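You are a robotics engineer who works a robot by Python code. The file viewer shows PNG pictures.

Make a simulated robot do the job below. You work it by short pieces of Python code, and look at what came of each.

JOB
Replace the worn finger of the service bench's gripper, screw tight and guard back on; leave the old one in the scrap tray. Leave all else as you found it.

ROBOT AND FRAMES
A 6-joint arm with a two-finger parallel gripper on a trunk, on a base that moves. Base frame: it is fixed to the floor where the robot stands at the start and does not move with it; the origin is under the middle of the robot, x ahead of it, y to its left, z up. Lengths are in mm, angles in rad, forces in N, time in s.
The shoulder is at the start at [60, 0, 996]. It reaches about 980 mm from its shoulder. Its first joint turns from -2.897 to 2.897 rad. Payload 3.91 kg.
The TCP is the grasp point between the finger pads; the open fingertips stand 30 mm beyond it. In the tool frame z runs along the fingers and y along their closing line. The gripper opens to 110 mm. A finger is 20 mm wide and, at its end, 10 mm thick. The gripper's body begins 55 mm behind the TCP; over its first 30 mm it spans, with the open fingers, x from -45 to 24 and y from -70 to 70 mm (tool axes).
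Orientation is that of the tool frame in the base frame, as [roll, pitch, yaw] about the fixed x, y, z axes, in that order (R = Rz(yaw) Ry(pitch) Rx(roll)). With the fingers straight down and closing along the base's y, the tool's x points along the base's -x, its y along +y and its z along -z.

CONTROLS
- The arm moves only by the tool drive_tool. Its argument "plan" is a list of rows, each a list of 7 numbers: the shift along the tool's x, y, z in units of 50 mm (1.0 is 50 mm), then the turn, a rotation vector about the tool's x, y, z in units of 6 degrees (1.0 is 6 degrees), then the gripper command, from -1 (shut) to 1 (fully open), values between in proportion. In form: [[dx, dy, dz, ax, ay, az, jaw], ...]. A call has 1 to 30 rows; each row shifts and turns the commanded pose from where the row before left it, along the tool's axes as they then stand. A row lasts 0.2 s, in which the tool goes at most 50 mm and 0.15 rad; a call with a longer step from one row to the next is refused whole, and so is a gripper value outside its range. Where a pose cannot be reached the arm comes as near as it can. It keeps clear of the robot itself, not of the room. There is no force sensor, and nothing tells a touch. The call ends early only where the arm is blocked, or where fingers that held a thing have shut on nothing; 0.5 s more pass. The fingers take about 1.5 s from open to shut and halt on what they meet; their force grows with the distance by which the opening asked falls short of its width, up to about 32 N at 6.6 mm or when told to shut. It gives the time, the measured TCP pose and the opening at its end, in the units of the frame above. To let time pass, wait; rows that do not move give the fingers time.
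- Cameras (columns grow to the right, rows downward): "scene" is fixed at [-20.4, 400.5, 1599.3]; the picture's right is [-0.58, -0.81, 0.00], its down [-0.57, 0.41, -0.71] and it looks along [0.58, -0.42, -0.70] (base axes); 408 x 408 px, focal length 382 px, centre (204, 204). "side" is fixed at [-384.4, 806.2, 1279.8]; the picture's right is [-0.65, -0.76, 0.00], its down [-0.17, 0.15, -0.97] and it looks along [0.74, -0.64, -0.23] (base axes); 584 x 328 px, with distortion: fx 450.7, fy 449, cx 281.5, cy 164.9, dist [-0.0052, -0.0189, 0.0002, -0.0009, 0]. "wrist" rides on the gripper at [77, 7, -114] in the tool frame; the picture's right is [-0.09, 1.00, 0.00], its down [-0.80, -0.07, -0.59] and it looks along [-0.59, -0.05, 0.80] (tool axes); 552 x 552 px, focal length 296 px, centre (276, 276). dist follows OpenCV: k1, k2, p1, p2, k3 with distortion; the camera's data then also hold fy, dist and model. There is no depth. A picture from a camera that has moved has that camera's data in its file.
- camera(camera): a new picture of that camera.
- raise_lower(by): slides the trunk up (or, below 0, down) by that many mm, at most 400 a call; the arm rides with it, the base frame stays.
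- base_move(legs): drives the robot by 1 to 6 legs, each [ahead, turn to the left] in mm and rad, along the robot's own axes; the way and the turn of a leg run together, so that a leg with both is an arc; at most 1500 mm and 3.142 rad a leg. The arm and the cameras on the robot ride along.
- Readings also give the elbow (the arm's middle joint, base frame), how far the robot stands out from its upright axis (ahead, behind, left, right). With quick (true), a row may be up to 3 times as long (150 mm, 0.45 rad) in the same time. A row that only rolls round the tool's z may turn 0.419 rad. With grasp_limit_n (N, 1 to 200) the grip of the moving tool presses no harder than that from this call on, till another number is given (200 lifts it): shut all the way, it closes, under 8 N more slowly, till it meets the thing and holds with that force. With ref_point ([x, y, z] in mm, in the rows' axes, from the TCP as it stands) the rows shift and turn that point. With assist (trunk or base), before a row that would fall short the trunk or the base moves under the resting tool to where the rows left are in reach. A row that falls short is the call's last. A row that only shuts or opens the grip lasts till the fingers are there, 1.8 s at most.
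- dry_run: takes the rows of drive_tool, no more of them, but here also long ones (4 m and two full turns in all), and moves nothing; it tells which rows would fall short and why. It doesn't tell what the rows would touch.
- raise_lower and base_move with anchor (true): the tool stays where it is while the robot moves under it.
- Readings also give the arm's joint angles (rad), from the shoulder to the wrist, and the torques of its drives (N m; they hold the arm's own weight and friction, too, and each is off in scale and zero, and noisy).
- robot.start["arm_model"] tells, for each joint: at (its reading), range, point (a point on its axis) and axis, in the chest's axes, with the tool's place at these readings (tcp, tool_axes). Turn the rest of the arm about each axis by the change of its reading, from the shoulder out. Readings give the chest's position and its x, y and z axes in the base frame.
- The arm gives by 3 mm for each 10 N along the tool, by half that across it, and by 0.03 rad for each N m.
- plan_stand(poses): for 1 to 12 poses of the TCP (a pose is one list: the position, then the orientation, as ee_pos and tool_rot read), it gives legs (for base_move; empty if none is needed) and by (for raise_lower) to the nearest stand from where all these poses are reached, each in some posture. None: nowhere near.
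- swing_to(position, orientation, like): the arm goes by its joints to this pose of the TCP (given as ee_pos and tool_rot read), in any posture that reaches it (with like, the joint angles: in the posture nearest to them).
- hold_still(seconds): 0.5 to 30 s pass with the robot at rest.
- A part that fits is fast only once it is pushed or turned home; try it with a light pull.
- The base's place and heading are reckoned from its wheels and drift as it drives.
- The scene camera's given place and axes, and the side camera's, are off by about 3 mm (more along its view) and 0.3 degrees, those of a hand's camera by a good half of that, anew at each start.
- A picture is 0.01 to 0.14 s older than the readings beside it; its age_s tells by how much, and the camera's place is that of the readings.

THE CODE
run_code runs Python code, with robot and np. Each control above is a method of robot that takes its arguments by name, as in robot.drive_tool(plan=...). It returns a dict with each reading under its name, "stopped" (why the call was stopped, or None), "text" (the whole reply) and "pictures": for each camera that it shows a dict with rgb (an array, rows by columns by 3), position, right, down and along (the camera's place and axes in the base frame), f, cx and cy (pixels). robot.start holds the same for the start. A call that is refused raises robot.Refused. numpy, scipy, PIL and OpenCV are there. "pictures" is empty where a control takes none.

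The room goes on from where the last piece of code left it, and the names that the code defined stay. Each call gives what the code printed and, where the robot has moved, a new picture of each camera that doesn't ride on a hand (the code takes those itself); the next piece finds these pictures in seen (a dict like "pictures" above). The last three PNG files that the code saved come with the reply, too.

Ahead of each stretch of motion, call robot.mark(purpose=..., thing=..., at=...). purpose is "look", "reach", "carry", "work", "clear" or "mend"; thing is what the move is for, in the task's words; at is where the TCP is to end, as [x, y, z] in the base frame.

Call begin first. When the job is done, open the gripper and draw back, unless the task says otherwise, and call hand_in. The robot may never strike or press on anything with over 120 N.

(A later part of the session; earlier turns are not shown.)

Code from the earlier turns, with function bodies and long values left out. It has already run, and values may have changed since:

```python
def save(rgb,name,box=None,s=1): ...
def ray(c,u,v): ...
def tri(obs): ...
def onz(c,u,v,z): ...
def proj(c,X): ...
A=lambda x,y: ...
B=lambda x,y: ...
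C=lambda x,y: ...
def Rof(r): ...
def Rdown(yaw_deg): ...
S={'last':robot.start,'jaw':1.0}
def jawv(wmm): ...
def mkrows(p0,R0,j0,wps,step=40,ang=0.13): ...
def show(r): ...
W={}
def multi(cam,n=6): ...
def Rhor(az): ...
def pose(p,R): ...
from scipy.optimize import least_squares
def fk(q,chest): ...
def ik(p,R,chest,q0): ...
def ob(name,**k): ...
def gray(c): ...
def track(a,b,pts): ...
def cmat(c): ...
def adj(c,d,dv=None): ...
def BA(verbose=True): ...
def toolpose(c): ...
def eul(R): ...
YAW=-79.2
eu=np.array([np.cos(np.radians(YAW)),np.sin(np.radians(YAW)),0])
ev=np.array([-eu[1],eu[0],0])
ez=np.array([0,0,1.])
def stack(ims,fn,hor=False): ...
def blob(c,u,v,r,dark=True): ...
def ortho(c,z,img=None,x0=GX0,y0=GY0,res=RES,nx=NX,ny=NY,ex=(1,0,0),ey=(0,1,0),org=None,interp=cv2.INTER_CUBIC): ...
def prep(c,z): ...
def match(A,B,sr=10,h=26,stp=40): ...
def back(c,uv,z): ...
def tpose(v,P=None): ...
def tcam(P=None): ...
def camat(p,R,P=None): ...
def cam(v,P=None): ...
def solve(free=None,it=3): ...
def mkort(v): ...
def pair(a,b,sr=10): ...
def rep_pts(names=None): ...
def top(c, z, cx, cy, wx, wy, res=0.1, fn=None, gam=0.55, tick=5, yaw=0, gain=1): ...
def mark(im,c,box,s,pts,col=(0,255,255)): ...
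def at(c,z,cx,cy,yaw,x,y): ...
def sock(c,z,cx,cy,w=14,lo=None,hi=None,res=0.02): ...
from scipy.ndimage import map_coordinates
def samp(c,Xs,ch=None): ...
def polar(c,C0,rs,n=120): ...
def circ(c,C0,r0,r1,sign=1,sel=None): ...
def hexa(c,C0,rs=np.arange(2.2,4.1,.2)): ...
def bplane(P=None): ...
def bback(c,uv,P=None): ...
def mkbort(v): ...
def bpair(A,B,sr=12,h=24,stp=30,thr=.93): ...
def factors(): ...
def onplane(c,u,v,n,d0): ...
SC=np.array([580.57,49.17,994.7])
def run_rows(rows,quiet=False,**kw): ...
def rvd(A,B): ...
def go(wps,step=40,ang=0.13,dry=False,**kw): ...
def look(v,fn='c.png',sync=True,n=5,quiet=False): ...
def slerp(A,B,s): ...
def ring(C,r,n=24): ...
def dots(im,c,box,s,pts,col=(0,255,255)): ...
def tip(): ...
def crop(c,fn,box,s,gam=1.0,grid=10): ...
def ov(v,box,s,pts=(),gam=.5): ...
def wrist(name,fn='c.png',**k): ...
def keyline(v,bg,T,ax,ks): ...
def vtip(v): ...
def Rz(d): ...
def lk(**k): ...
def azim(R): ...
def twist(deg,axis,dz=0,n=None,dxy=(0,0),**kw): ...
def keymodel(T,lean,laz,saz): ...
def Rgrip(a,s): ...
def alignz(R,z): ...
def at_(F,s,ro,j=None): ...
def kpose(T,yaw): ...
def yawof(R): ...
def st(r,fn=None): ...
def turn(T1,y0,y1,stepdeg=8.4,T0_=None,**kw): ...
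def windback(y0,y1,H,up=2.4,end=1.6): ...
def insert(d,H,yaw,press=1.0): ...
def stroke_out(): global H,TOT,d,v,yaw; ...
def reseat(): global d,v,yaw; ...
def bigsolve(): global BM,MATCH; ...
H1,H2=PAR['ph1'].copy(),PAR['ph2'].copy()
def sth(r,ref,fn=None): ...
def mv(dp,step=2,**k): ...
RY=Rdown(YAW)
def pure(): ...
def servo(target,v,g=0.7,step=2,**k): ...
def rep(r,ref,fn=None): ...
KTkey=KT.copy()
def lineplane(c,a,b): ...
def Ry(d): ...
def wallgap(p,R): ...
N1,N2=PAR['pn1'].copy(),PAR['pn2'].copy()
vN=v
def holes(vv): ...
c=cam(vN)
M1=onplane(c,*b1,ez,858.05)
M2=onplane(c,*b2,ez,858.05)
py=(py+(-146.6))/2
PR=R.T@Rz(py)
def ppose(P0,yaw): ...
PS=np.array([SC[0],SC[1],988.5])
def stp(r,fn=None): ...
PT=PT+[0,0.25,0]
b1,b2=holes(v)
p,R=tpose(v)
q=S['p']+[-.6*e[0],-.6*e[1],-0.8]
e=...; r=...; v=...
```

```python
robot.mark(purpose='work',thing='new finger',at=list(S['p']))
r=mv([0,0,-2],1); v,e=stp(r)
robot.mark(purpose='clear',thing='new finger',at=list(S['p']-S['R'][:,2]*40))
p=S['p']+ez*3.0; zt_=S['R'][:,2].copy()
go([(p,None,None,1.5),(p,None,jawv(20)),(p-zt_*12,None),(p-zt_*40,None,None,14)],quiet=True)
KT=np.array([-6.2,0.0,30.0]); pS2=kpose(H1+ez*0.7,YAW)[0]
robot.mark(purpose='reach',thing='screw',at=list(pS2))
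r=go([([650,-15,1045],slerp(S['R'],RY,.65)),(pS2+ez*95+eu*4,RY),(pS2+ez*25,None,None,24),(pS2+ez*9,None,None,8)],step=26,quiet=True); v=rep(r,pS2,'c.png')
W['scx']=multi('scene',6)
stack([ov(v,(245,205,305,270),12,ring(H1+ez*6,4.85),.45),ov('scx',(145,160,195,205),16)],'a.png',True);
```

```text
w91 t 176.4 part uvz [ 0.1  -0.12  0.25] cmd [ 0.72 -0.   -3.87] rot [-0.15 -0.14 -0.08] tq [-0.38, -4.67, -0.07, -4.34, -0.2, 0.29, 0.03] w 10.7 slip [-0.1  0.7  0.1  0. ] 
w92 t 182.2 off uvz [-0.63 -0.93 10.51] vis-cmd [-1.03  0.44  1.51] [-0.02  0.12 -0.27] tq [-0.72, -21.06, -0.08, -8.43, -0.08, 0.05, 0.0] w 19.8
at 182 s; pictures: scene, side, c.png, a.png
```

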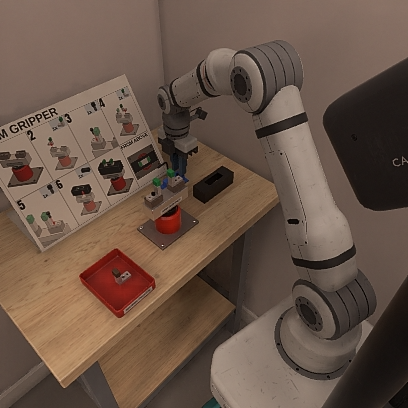

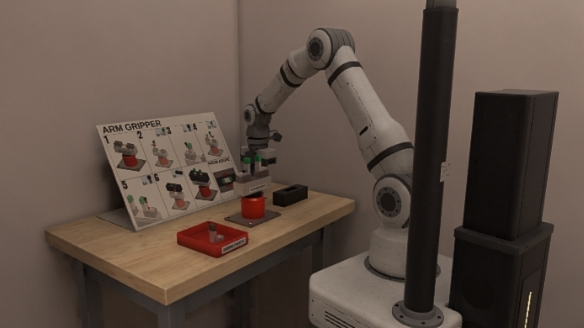

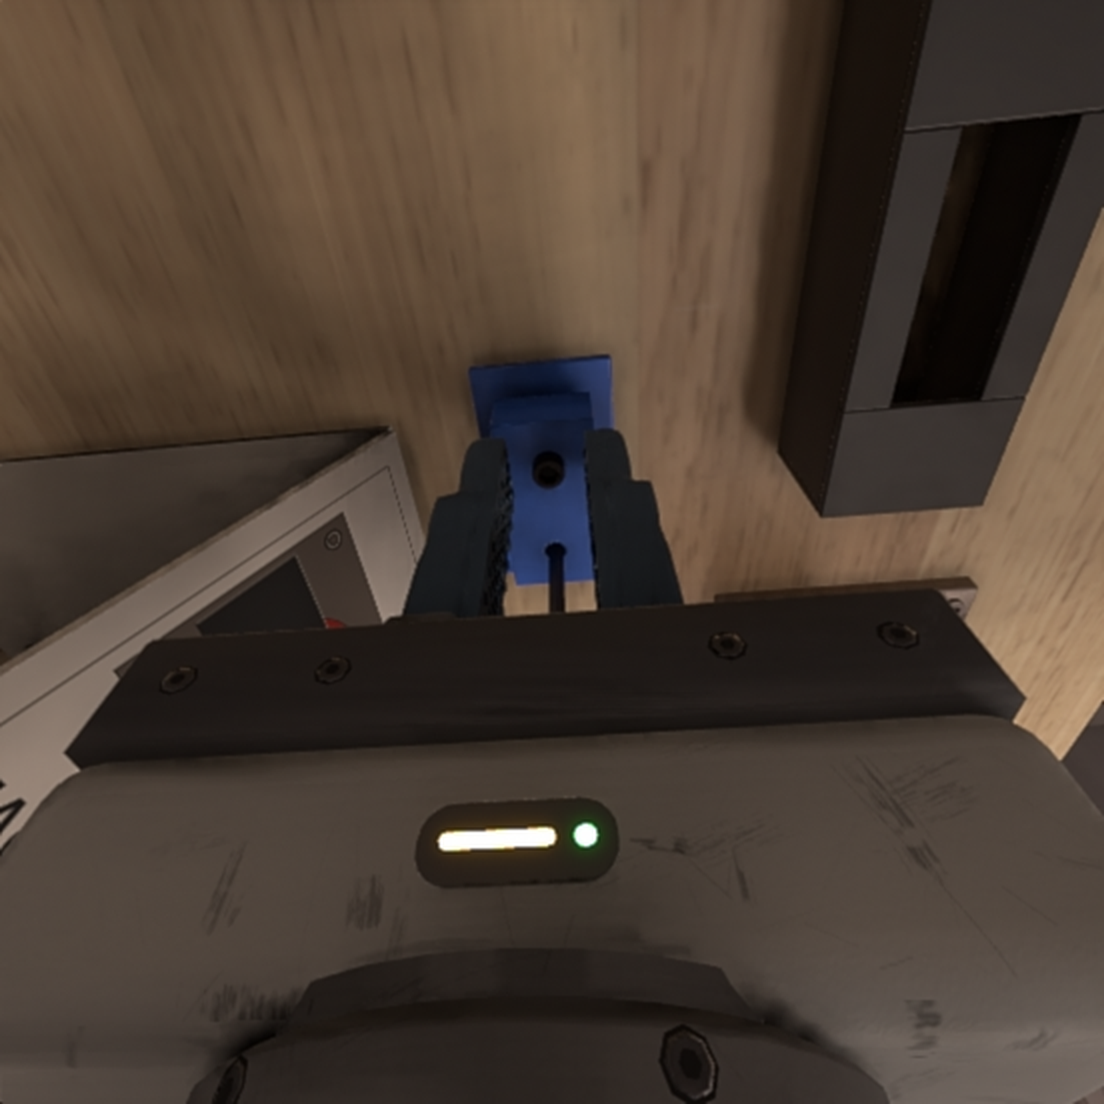

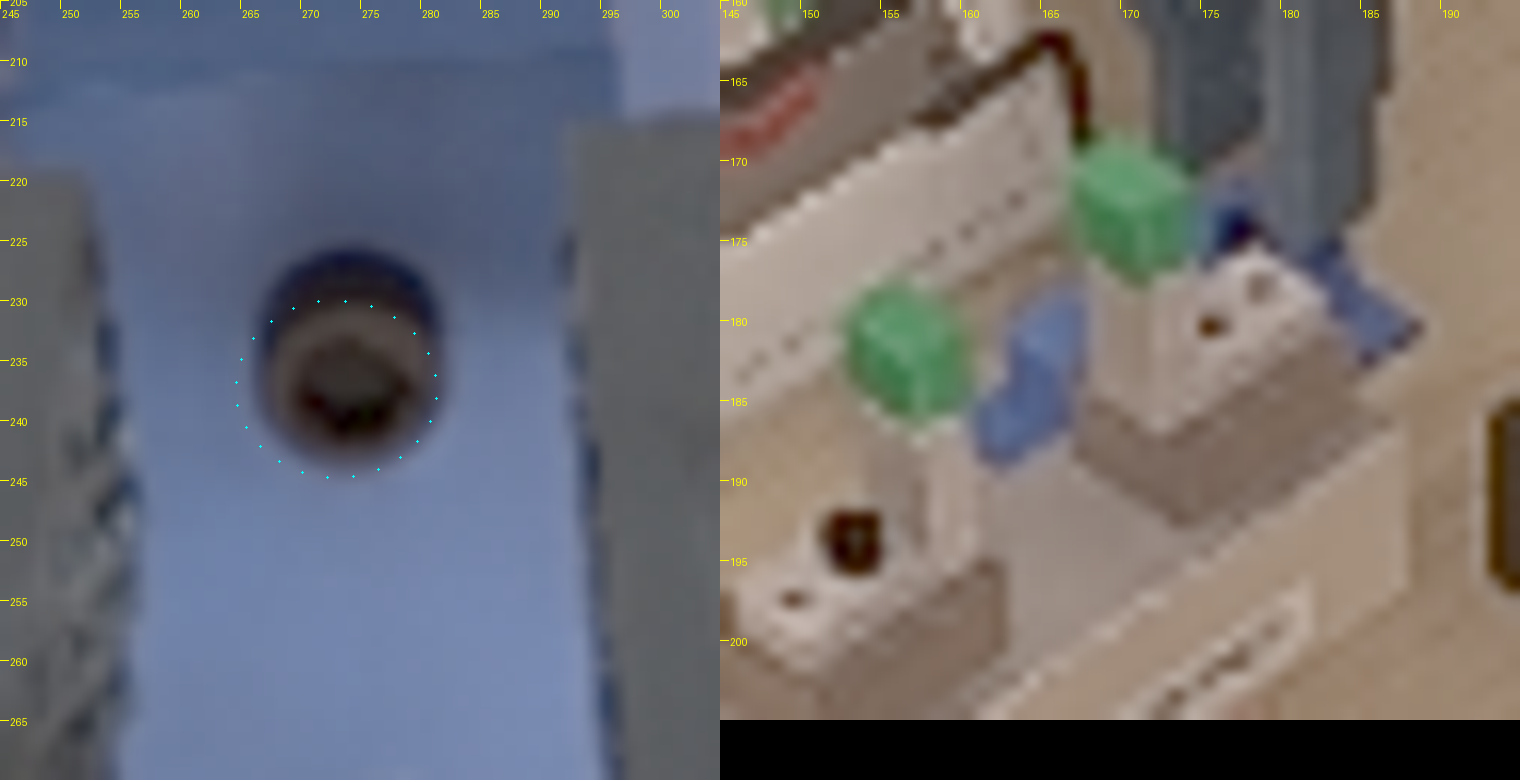

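```python
W[v]['rgb']=multi('wrist',25)['rgb']; c=cam(v)
SH,rr=circ(c,H1+ez*5.7-ev*.7,3.8,5.8,sel=(100.8,95)); print(SH-H1,rr); print(circ(c,[*SH[:2],H1[2]],3.8,5.8,sel=(-79.2,80))[0]-H1)
hexa(c,SH-ez*.2,np.arange(2.2,3.5,.2)); sock(c,SH[2],*SH[:2]).save('a.png')
pS2=kpose([*SH[:2],H1[2]+0.6],YAW)[0]
r=servo(pS2,v,step=3); v=rep(r,pS2)
e=tpose(v)[0]-pS2
if e[2]>0.8 or abs(e@ev)>0.8 or abs(e@eu)>0.9: r=servo(pS2,v,step=1.5); v=rep(r,pS2)
r=go([(S['p'],None,-1)],quiet=True); v=rep(r,pS2); vS1=v
p,R=tpose(v); ST=R.T@(SH-p); print('head top in tool',ST)
ov(v,(245,205,305,270),12,ring(SH,4.7),.45).save('b.png')
```

```text
[-0.66064259 -0.07654705  5.70412251] 4.71
[-0.70064259  0.07345295  0.00412251]
r2.2 mean 3.2 amp6 0.46 corner at 23.5 [0.5 0.6 0.5 0.2 0.5 0.4 0.3 0.1 0.  0.1 0.1]
r2.4 mean 4.0 amp6 0.52 corner at 21.5 [0.8 0.7 0.7 0.3 0.5 0.6 0.4 0.1 0.1 0.2 0.1]
r2.6 mean 5.4 amp6 0.50 corner at 19.0 [0.9 0.8 0.7 0.4 0.5 0.8 0.4 0.1 0.1 0.2 0. ]
r2.8 mean 7.0 amp6 0.32 corner at 14.9 [0.8 0.8 0.5 0.6 0.3 0.9 0.4 0.2 0.1 0.1 0. ]
r3.0 mean 8.7 amp6 0.26 corner at 1.2 [0.8 0.9 0.1 0.8 0.3 1.  0.5 0.3 0.2 0.1 0.1]
r3.2 mean 10.4 amp6 0.53 corner at -5.7 [0.9 1.  0.2 0.9 0.5 0.8 0.5 0.3 0.2 0.1 0.2]
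r3.4 mean 11.8 amp6 0.76 corner at -6.2 [0.8 1.1 0.4 0.8 0.8 0.5 0.4 0.3 0.2 0.1 0.1]
w93 t 183.2 off uvz [-0.13  0.17  0.48] vis-cmd [-0.58  0.47  1.53] [-0.01  0.12 -0.26] tq [-0.3, -21.57, -0.18, -7.96, -0.1, -0.09, -0.07] w 19.8 
w94 t 184.0 off uvz [-0.07  0.35  0.61] vis-cmd [-0.39  0.44  1.66] [-0.04  0.16 -0.27] tq [-0.3, -21.64, -0.19, -8.05, -0.12, -0.01, -0.04] w 8.5 
head top in tool [-6.13475794  0.30661183 25.504959  ]
at 184 s; pictures: scene, side, a.png, b.png
```

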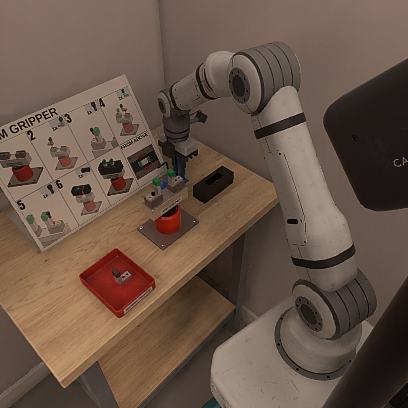

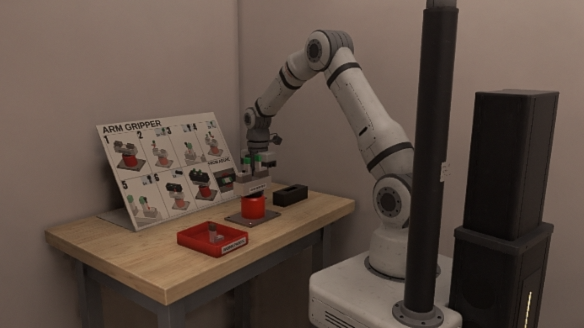

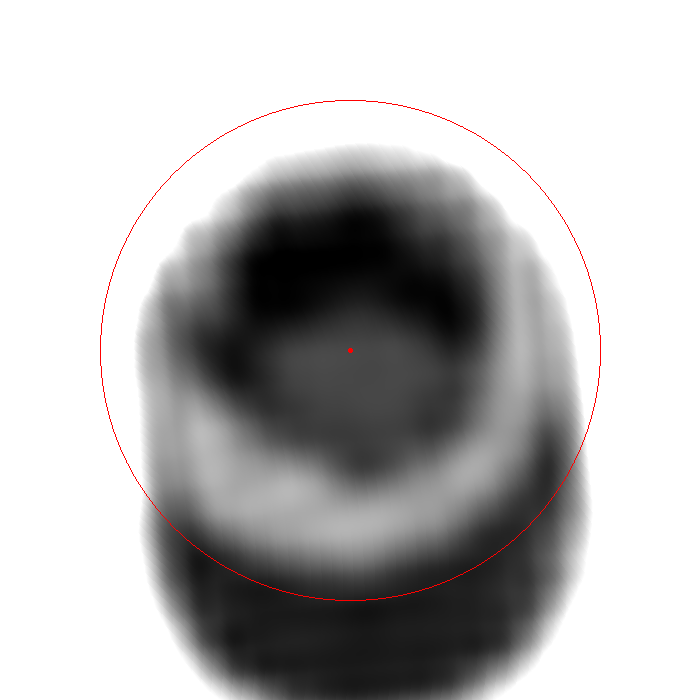

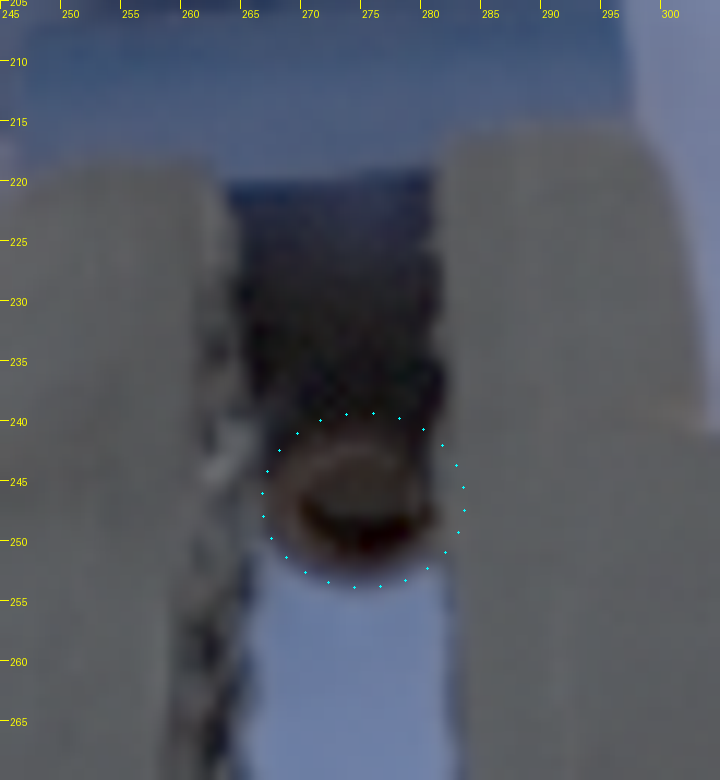

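```python
KT=np.array([ST[0],0.05,ST[2]+17.7]); FH=np.array([SC[0],SC[1],988.7])
robot.mark(purpose='carry',thing='screw',at=list(kpose(FH-ez*8,YAW)[0]))
t=tip()
r=go([(*kpose(t+ez*8,YAW),None,4),(*kpose(t+ez*24,YAW),None,8),kpose(t+ez*100+eu*3-ev*10,YAW),kpose(FH+ez*14+eu*38+ev*40,YAW),kpose(FH+ez*10+eu*16+ev*3,YAW),(*kpose(FH+ez*6+eu*3,YAW),None,5),kpose(FH+ez*6+eu*3,YAW)],step=24,quiet=True); v,d=sth(r,FH,'c.png')
ov(v,(240,195,310,285),10,ring(FH,3.3)+ring(FH+eu*11.5,2.3,12)+ring(vtip(v),3,12)+ring(vtip(v)+ez*17.7,4.7,12),.45).save('a.png')
```

```text
w95 t 187.9 tip [ 1.48 -3.6   6.18] cmd [ 0.56 -2.95  6.  ] yaw 280.5 [-0.08  0.15 -0.35] tq [-0.03, -13.91, -0.13, -8.95, -0.03, -0.02, -0.1] w 8.5
at 188 s; pictures: scene, side, c.png, a.png
```

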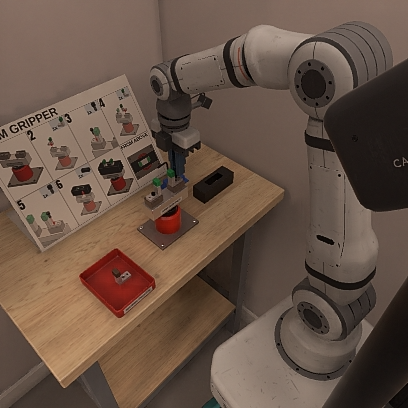

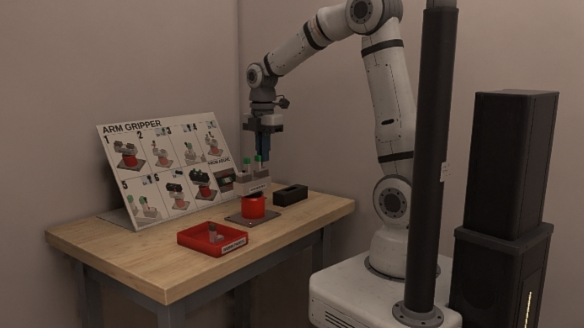

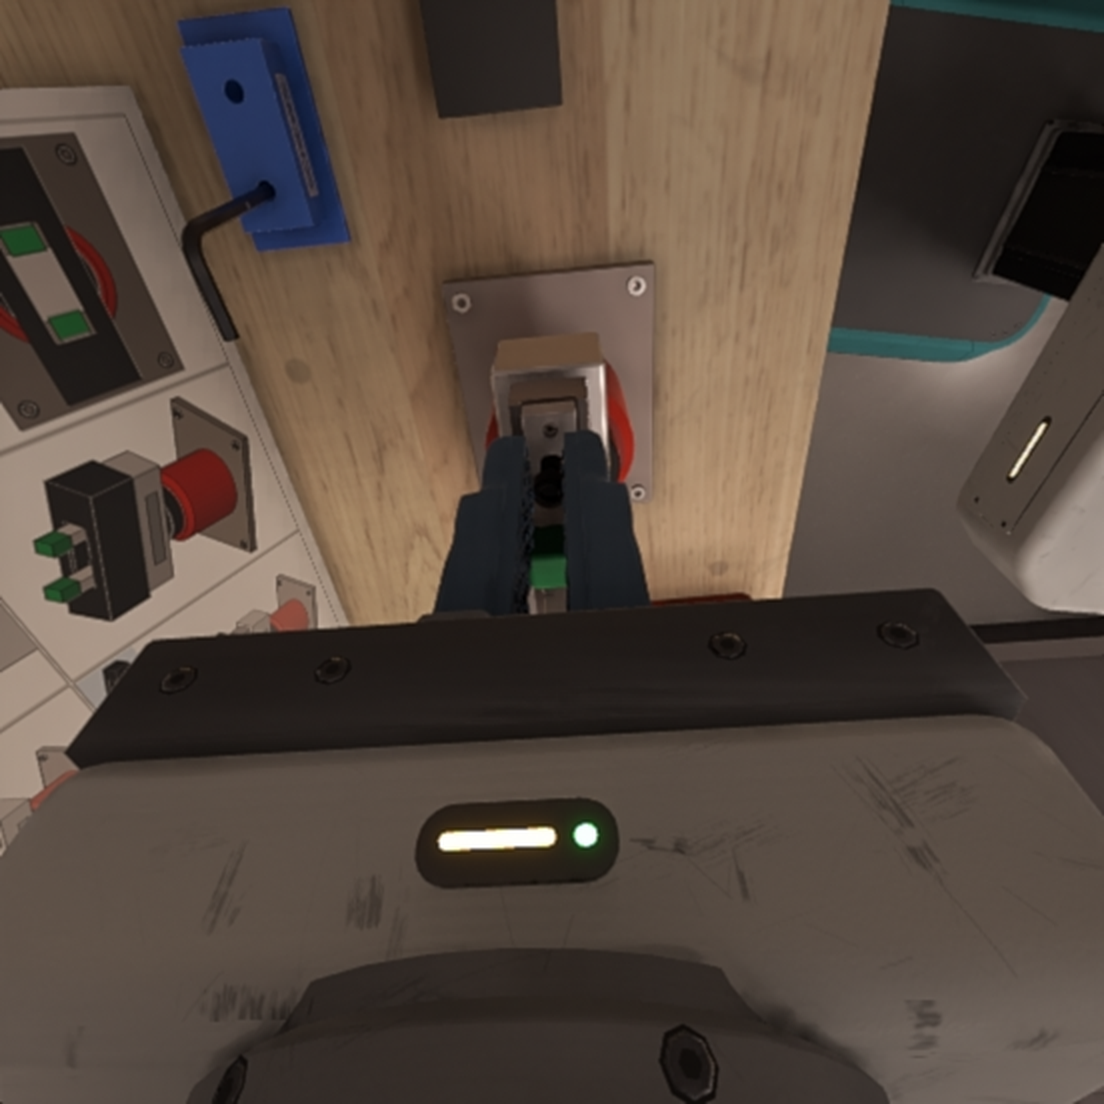

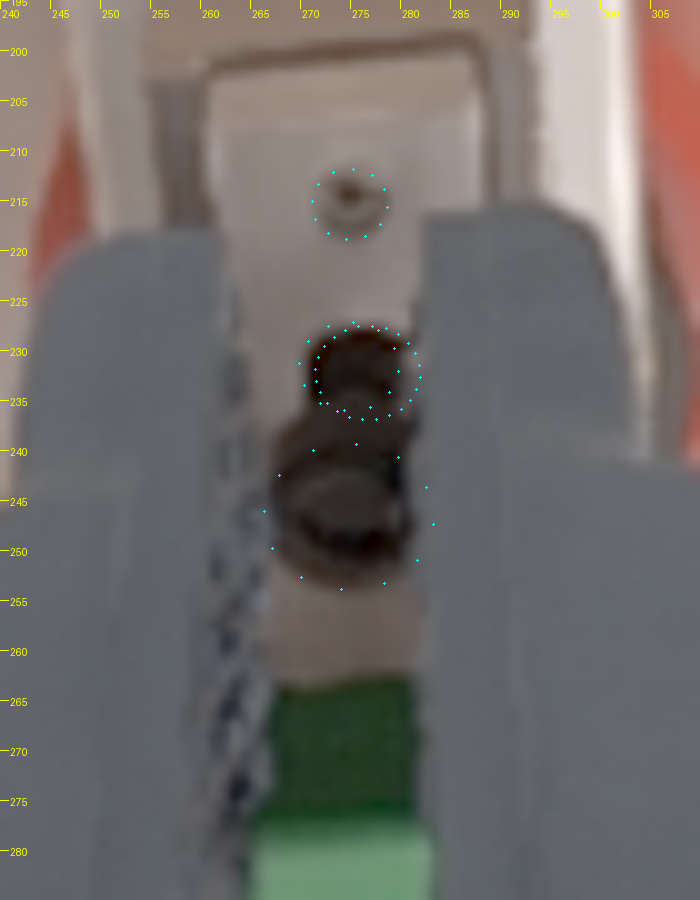

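```python
def tserv(target,v,g=.6,step=2):
    e=vtip(v)-tip(); return mv(np.array(target)-g*e-tip(),step)
r=tserv(FH+ez*1.6,v); v,d=sth(r,FH)
if np.hypot(*d[:2])>0.7: r=tserv(FH+ez*0.8,v,.8); v,d=sth(r,FH)
q=S['p']+[-.7*d[0],-.7*d[1],-0.5]
r=go([(q,None),(q+ez*(-2-d[2]+.5),None,None,1.2)],quiet=True); v,d=sth(r,FH)
if d[2]<-1.1 and r['joint torques'][3]<-8:
    r=mv([-.5*d[0],-.5*d[1],-6.8-d[2]],1.7); v,d=sth(r,FH)
    if r['joint torques'][3]<-7.8:
        r=mv([-.5*d[0],-.5*d[1],-9.2-d[2]],1.0); v,d=sth(r,FH)
ov(v,(240,195,310,285),10,ring(FH+eu*11.5,2.3,12)+ring(vtip(v)+ez*17.7,4.7,12),.45).save('a.png')
```

```text
w96 t 188.9 tip [0.5  1.32 1.42] cmd [-0.55  0.39  1.49] yaw 280.5 [-0.04  0.12 -0.29] tq [-0.51, -13.67, -0.14, -8.95, -0.03, 0.06, -0.06] w 8.5 
w97 t 189.6 tip [-0.48 -0.09  0.44] cmd [-0.84 -0.74  0.86] yaw 280.5 [-0.01  0.12 -0.32] tq [-0.63, -13.02, -0.17, -8.88, -0.2, 0.09, 0.01] w 8.5 
w98 t 190.2 tip [-0.18  0.34  0.15] cmd [-0.5  -0.67 -1.58] yaw 280.5 [-0.02  0.12 -0.31] tq [-0.21, -13.3, -0.34, -8.73, -0.11, -0.06, -0.04] w 8.5
at 190 s; pictures: scene, side, a.png
```

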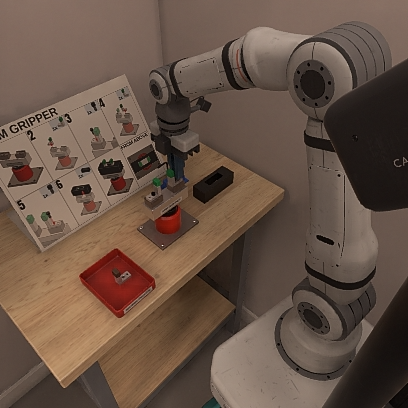

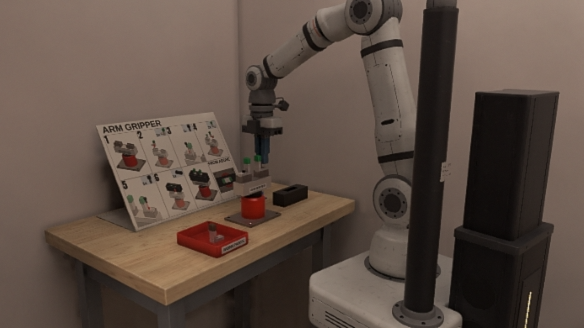

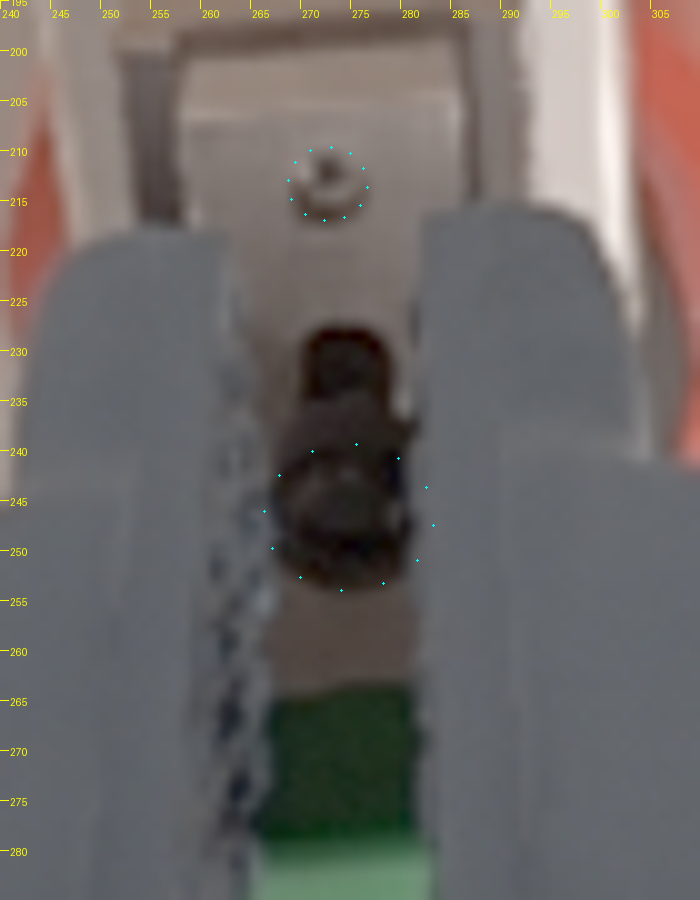

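```python
r=mv([.1,-.25,-1.6],.8); v,d=sth(r,FH)
if d[2]<-0.8 and r['joint torques'][3]<-8:
    r=mv([-.5*d[0],-.5*d[1],-6.5-d[2]],1.7); v,d=sth(r,FH)
    if r['joint torques'][3]<-7.8:
        r=mv([-.5*d[0],-.5*d[1],-9.2-d[2]],1.0); v,d=sth(r,FH)
ov(v,(240,195,310,285),10,ring(FH+eu*11.5,2.3,12)+ring(vtip(v)+ez*17.7,4.7,12),.45).save('a.png')
```

```text
w99 t 191.3 tip [-1.09 -1.26 -3.12] cmd [-0.4  -0.92 -3.18] yaw 280.5 [-0.    0.14 -0.32] tq [-0.7, -12.96, -0.17, -8.87, -0.21, 0.09, -0.02] w 8.5 
w100 t 192.1 tip [-0.14  0.07 -5.25] cmd [ 0.14 -0.29 -6.56] yaw 280.5 [-0.03  0.14 -0.3 ] tq [-0.32, -13.54, -0.15, -8.62, -0.1, 0.01, -0.03] w 8.5 
w101 t 192.9 tip [-0.1   0.42 -7.71] cmd [  0.21  -0.33 -10.51] yaw 280.5 [-0.07  0.09 -0.3 ] tq [-0.43, -11.44, -0.1, -6.94, -0.06, -0.02, -0.03] w 8.5
at 193 s; pictures: scene, side, a.png
```

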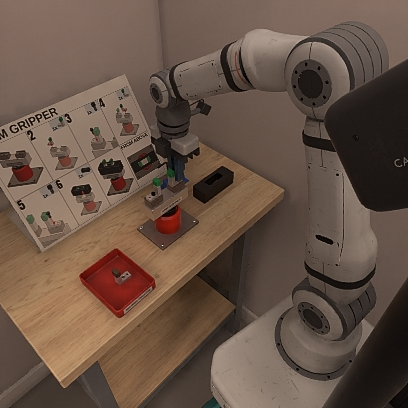

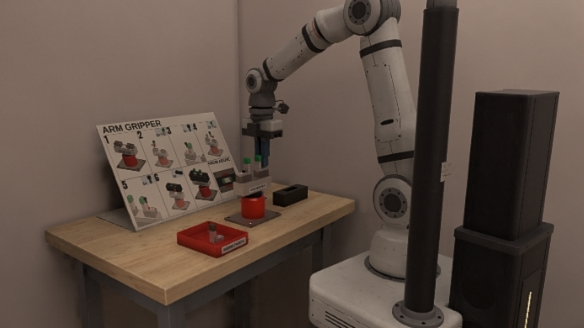

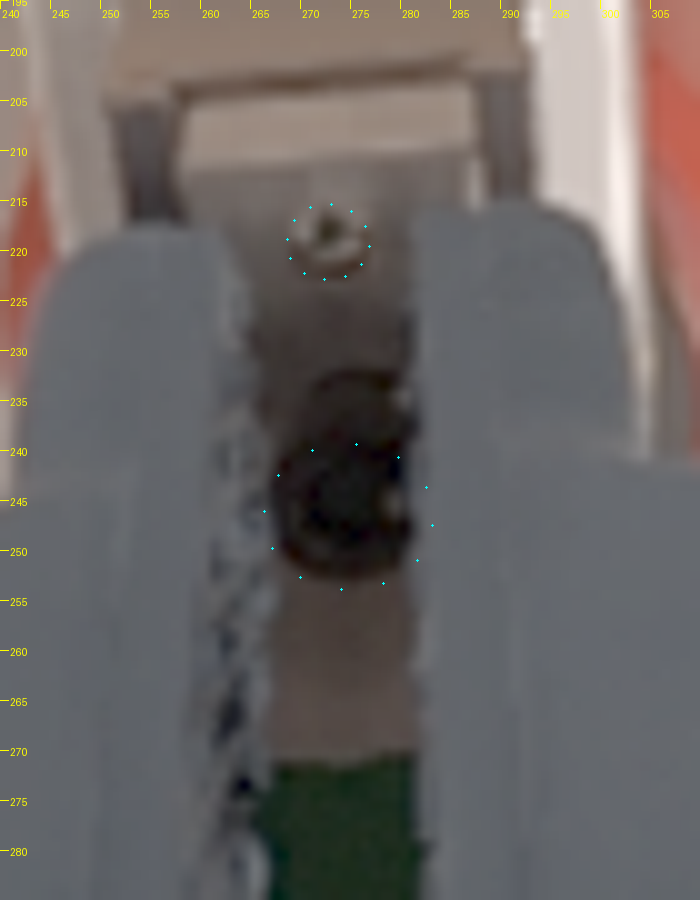

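```python
def keypts(x):
    a,s,_=keymodel(np.array([x[0],x[1],x[5]]),np.hypot(x[2],x[3]),np.degrees(np.arctan2(x[3],x[2])),x[4]); T=np.array([x[0],x[1],x[5]])
    return T,a,s,np.array([T+a*k for k in np.arange(45,80,3)]+[T+a*91.5+s*k for k in np.arange(11,31,2)]),np.array([a]*12+[s]*10)
def fitkey(x0,views,rng=5):
    x=np.array(x0,float)
    for it in range(4):
        obs=[]; T,a,s,Pp,Dd=keypts(x)
        for vv in views:
            c=cam(vv); g=np.asarray(c['rgb'],float).max(2); uv=proj(c,Pp); t=proj(c,Pp+Dd)-uv; n=np.c_[-t[:,1],t[:,0]]; n/=np.linalg.norm(n,axis=1)[:,None]
            for i in range(len(Pp)):
                mm=((Pp[i]-c['position'])@c['along'])/c['f']; L=(rng+3.5)/mm; ss=np.linspace(-L,L,81); q=uv[i]+ss[:,None]*n[i]-.5
                pr=map_coordinates(g,[q[:,1],q[:,0]],order=1); k=pr.argmin()
                if k<8 or k>72: continue
                tl=(pr[:k].max()+pr[k])/2; tr=(pr[k:].max()+pr[k])/2
                if min(tl,tr)-pr[k]<15: continue
                i0=k;i1=k
                while pr[i0]<tl:i0-=1
                while pr[i1]<tr:i1+=1
                if 3.5<(ss[i1]-ss[i0])*mm<9.5: obs.append((c,i,uv[i]+n[i]*(ss[i0]+ss[i1])/2,n[i]))
        def f(x):
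            Pp=keypts(x)[3]; return np.r_[[(proj(c,Pp[i])-u)@n/.3 for c,i,u,n in obs],(x[[0,1,5]]-np.array(x0)[[0,1,5]])/[.5,.5,.3]]
        so=least_squares(f,x,loss='soft_l1'); x=so.x
    print(len(obs),np.median(abs(so.fun)).round(2),x.round(2)); return x
xk=fitkey([H2[0],H2[1]-.5,-0.5,3,101,H2[2]-20.5],['w95','w101','w85','w75','w67'])
Tk,ak,sk,Pp,_=keypts(xk)
stack([ov('w95',(80,80,150,180),6,Pp),ov('w85',(185,190,235,265),8,Pp),ov('w101',(60,70,140,180),6,Pp)],'a.png',True);
```

```text
103 0.34 [ 7.0153e+02 -4.3300e+00  3.2000e-01  4.0500e+00  1.0111e+02  8.5292e+02]
at 193 s; pictures: a.png
```

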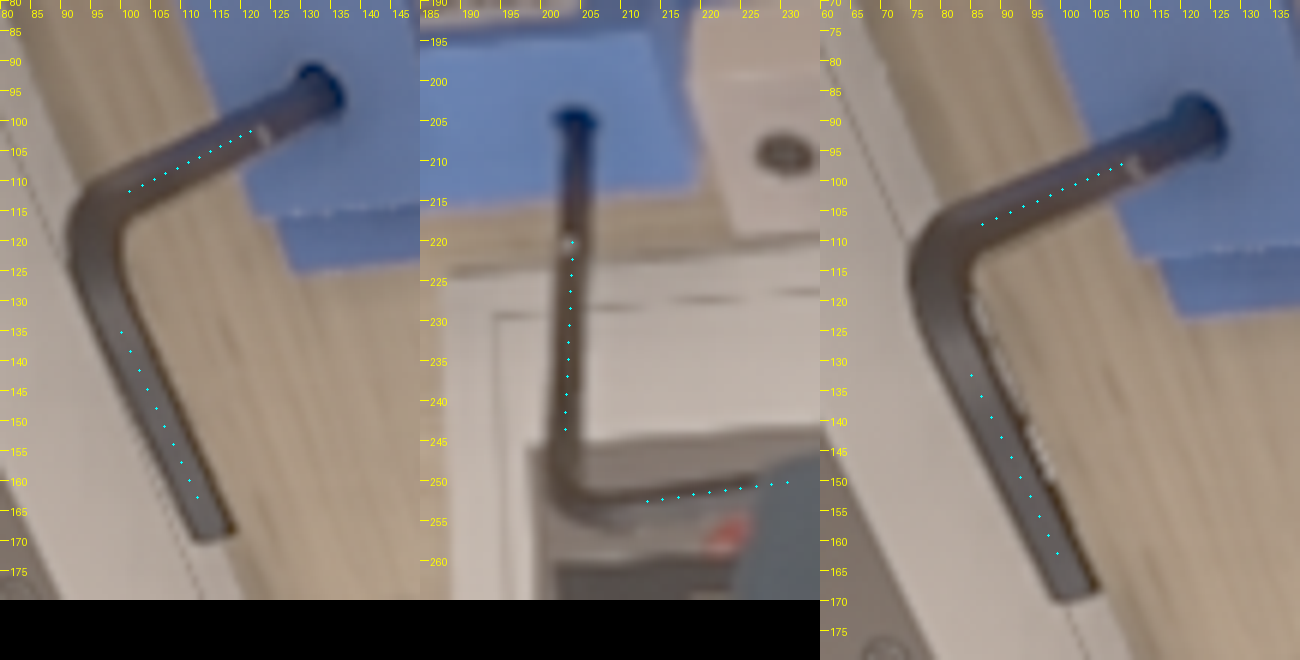

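```python
Tk=np.array([xk[0],xk[1],H2[2]-20.5]); RGk=Rgrip(ak,sk); pK=Tk-RGk@np.array([6,0,99.5])
robot.mark(purpose='clear',thing='screw',at=list(S['p']+ez*20+eu*15))
p=S['p']+ez*1.6
go([(p,None),(p,None,jawv(22)),(p+ez*8+eu*3,None),(p+ez*16+eu*14,None)],quiet=True)
robot.mark(purpose='reach',thing='hex key',at=list(pK))
r=go([(p+ez*14+eu*28+ev*50,None),(pK+ak*42,RGk)],step=24,quiet=True); v=rep(r,pK+ak*42); vK=v
e=0.5*(tpose(v)[0]-S['p'])
r=go([(pK-e+ak*12,None,jawv(18),15),(pK-e,None,None,6),(pK-e,None)],quiet=True); v=rep(r,pK)
p,R=tpose(v); kt=R.T@(Tk-p); print('tip in tool',kt)
if abs(kt[0]-6)>1.3 or abs(kt[1])>1.0: r=servo(pK,v); v=rep(r,pK)
r=go([(S['p'],None,-1)],quiet=True); v=rep(r,pK,'c.png')
p,R=tpose(v); KT=R.T@(Tk-p); print('tip in tool',KT)
stack([ov(vK,(380,200,520,320),5,ring(SC+ez*4,4.7)),ov(v,(245,160,305,260),6,[Tk+ak*k for k in range(0,80,10)])],'a.png',True);
```

```text
w102 t 196.2 off uvz [-0.17  0.05  0.07] vis-cmd [0.02 0.17 0.07] [-0.01  0.15 -0.12] tq [-0.48, -19.91, -0.09, -8.61, -0.26, -0.05, 0.01] w 22.5 
w103 t 197.6 off uvz [-0.52 -0.96  0.36] vis-cmd [-1.04  0.42  0.4 ] [-0.05  0.04 -0.12] tq [0.06, -20.8, -0.19, -8.18, -0.2, -0.05, -0.08] w 19.7 
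tip in tool [ 6.43344159 -1.08338026 99.88281296]
w104 t 198.0 off uvz [-0.4  -1.18  0.51] vis-cmd [-1.96  0.47  0.78] [-0.06  0.02 -0.12] tq [-0.28, -19.98, -0.21, -8.69, -0.2, -0.09, -0.08] w 19.7 
w105 t 198.8 off uvz [-0.31 -0.7  -0.02] vis-cmd [-1.47  0.46  0.26] [-0.04 -0.03 -0.12] tq [-0.23, -20.86, -0.1, -7.97, -0.14, 0.04, -0.03] w 4.1 
tip in tool [ 6.24255071 -0.68952225 99.49044383]
at 199 s; pictures: scene, side, c.png, a.png
```

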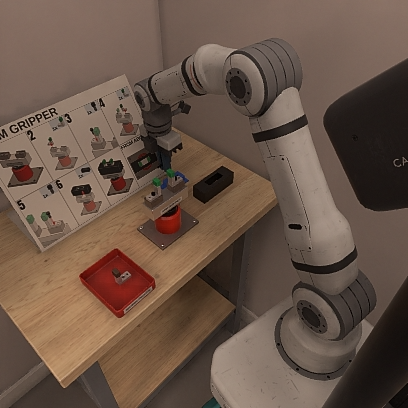

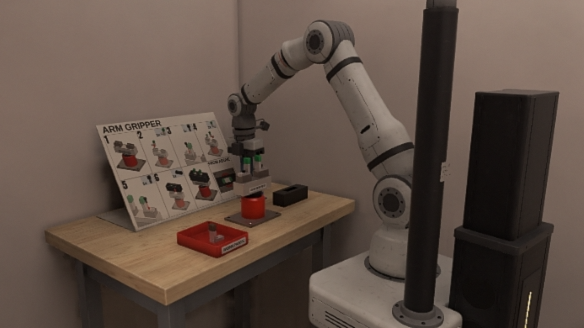

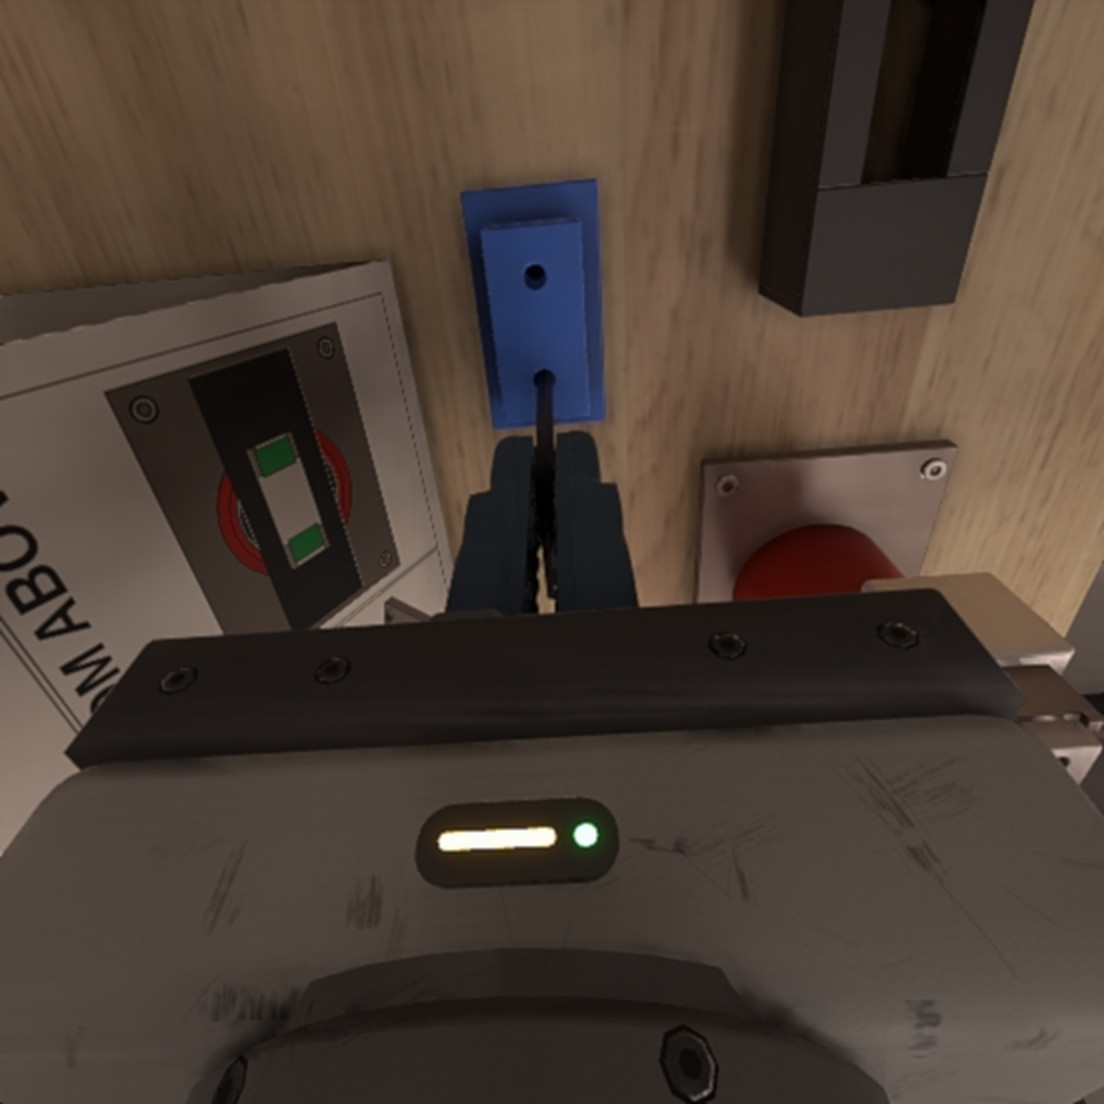

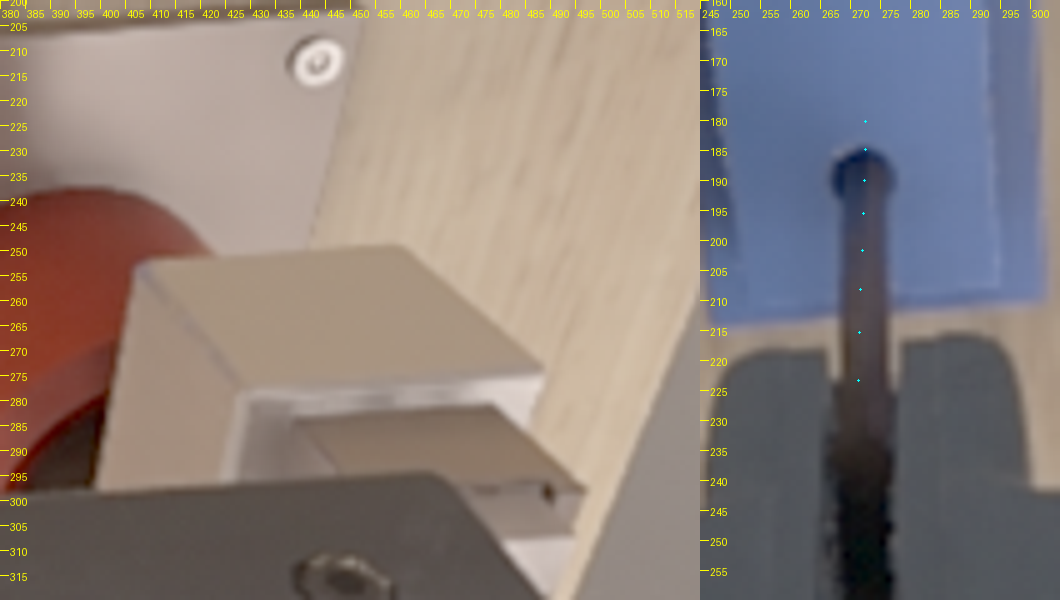

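```python
KT=np.array([6.25,-0.2,99.5]); H=4.2
robot.mark(purpose='carry',thing='hex key',at=list(kpose(SC,321)[0]))
p=S['p'].copy(); Th=SC+ez*(H+3)
r=go([(p+ak*8,None,None,4),(p+ak*28,None,None,7),kpose(H2+ez*70+[-8,3,0],286),kpose(SC+ez*16+ev*62+eu*16,305),kpose(SC+ez*16+ev*16+eu*6,318),(*kpose(Th+eu*1,321),None,6),kpose(Th+eu*1,321)],step=25,quiet=True); v,d=st(r,'c.png')
stack([ov(a,(250,160,300,215),12,ring(SC+ez*(h-.3),4.7)+ring(tpose(a)[0]+tpose(a)[1]@k,2.7,8)) for a,h,k in ((v,H,KT),('w56',4.0,KTkey))],'a.png',True);
```

```text
w106 t 202.8 tip [ 0.02 -0.55  8.29] cmd [ 0.19 -0.98  7.2 ] yaw 320.5 [ 0.09  0.05 -0.55] tq [-0.61, -12.32, -0.2, -9.32, -0.03, 0.0, -0.07] w 4.4
at 203 s; pictures: scene, side, c.png, a.png
```

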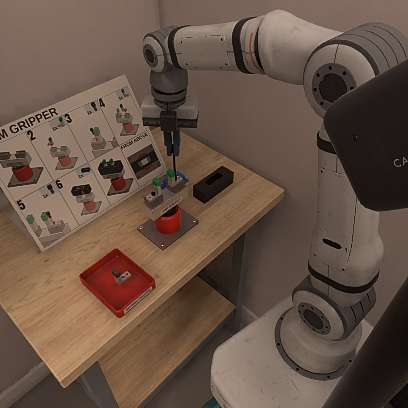

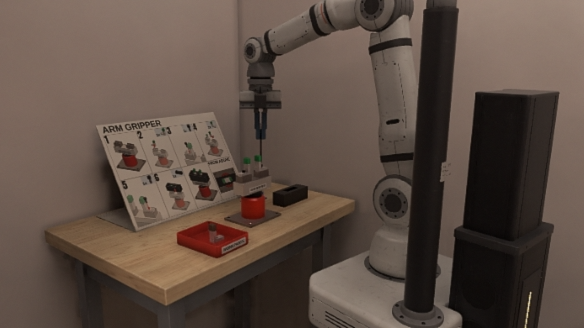

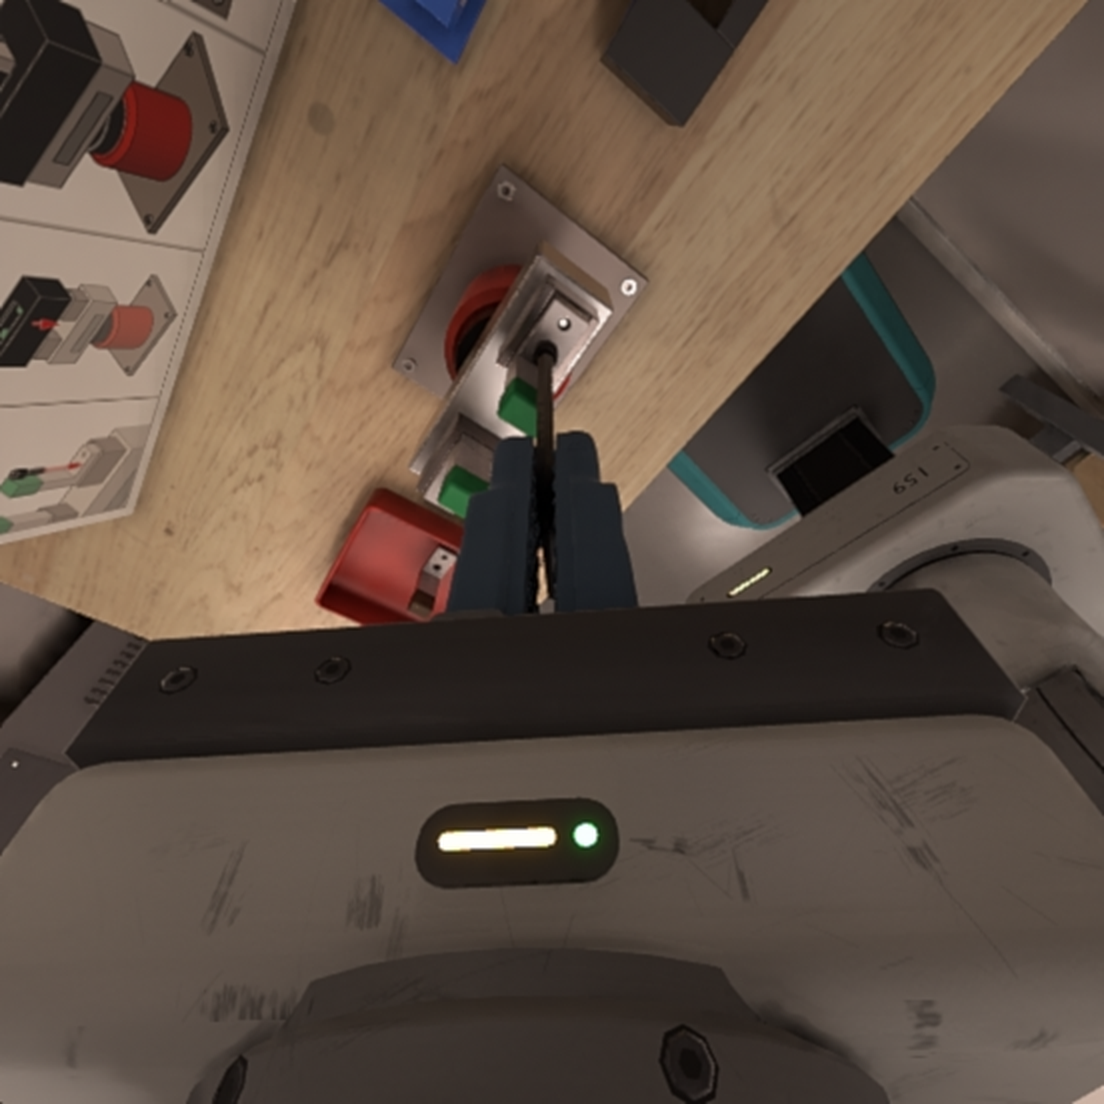

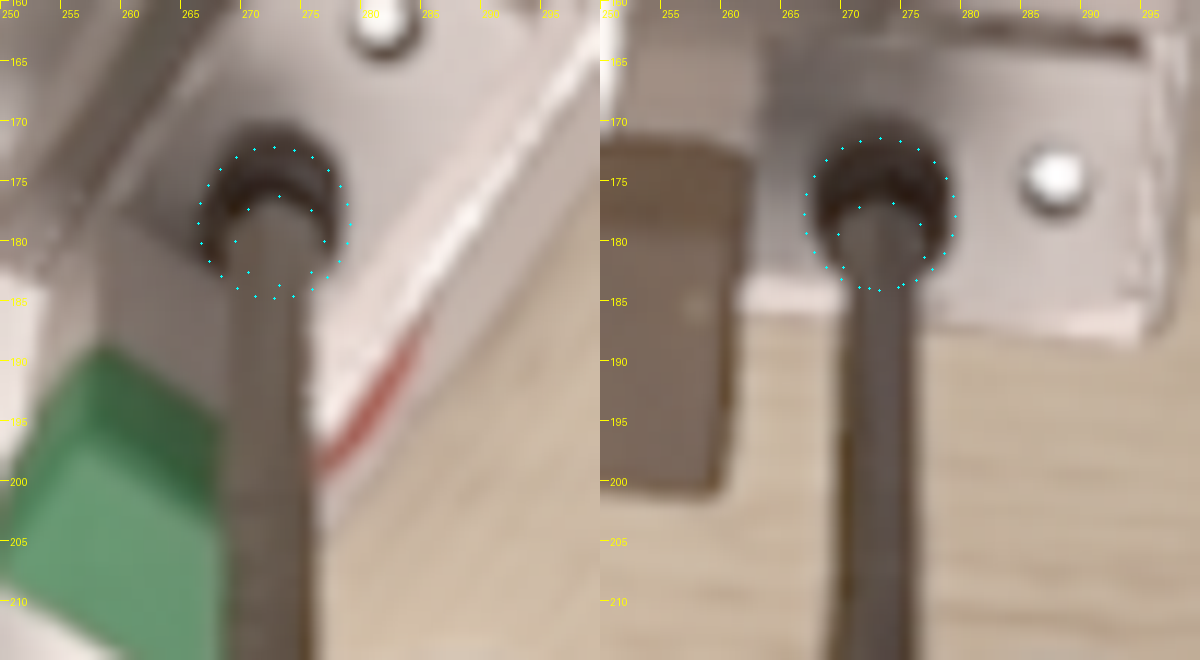

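```python
KT=np.array([6.3,-0.62,99.5]); yaw=321
robot.mark(purpose='work',thing='screw',at=list(kpose(SC,16)[0]))
r=tserv(SC+ez*(H+1.0),v); v,d=st(r)
v,d=insert(d,H,yaw,1.0)
```

```text
w107 t 203.4 tip [-0.18  0.35  5.76] cmd [ 0.1  -0.26  4.54] yaw 320.8 [ 0.11  0.13 -0.18] tq [-0.59, -12.32, -0.08, -9.01, -0.16, -0.09, -0.01] w 4.4 
w108 t 204.5 tip [0.38 0.05 0.46] cmd [ 0.23 -0.51 -0.7 ] yaw 320.8 [-0.04 -0.13 -0.17] tq [-1.11, -11.87, -0.25, -7.45, 0.12, 0.24, -0.02] w 4.4
at 204 s; pictures: scene, side
```

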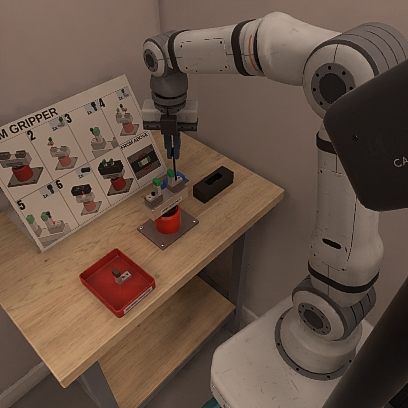

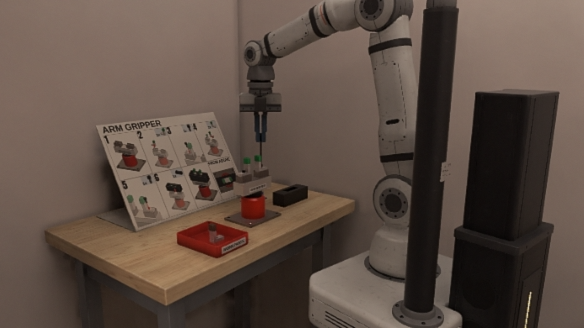

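```python
H=d[2]+3.87; print(H)
r=turn(SC+ez*(H-0.42-3.87-1.8),321,171,15); v,d=st(r); print('H',d[2]+3.87)
if r['width']<4.9 and not r['stopped']:
    r=turn(SC+ez*(H-0.85-3.87-1.8),171,16,15); v,d=st(r); print('H',d[2]+3.87)
ov(v,(245,160,305,215),12).save('a.png')
```

```text
4.326395494747426
w109 t 206.8 tip [-0.33 -0.08 -0.62] cmd [ 0.   -0.   -1.76] yaw 171.5 [-0.14  0.19  0.51] tq [-0.15, -12.17, -0.27, -7.52, 0.25, -0.1, -0.09] w 4.4 
H 3.2484556663514423
w110 t 209.5 tip [ 0.01  0.27 -1.03] cmd [ 0.    0.   -2.19] yaw 16.1 [ 0.01 -0.14  0.12] tq [-0.36, -12.25, -0.25, -8.43, -0.19, 0.46, -0.03] w 4.4 
H 2.841721566109636
at 209 s; pictures: scene, side, a.png
```

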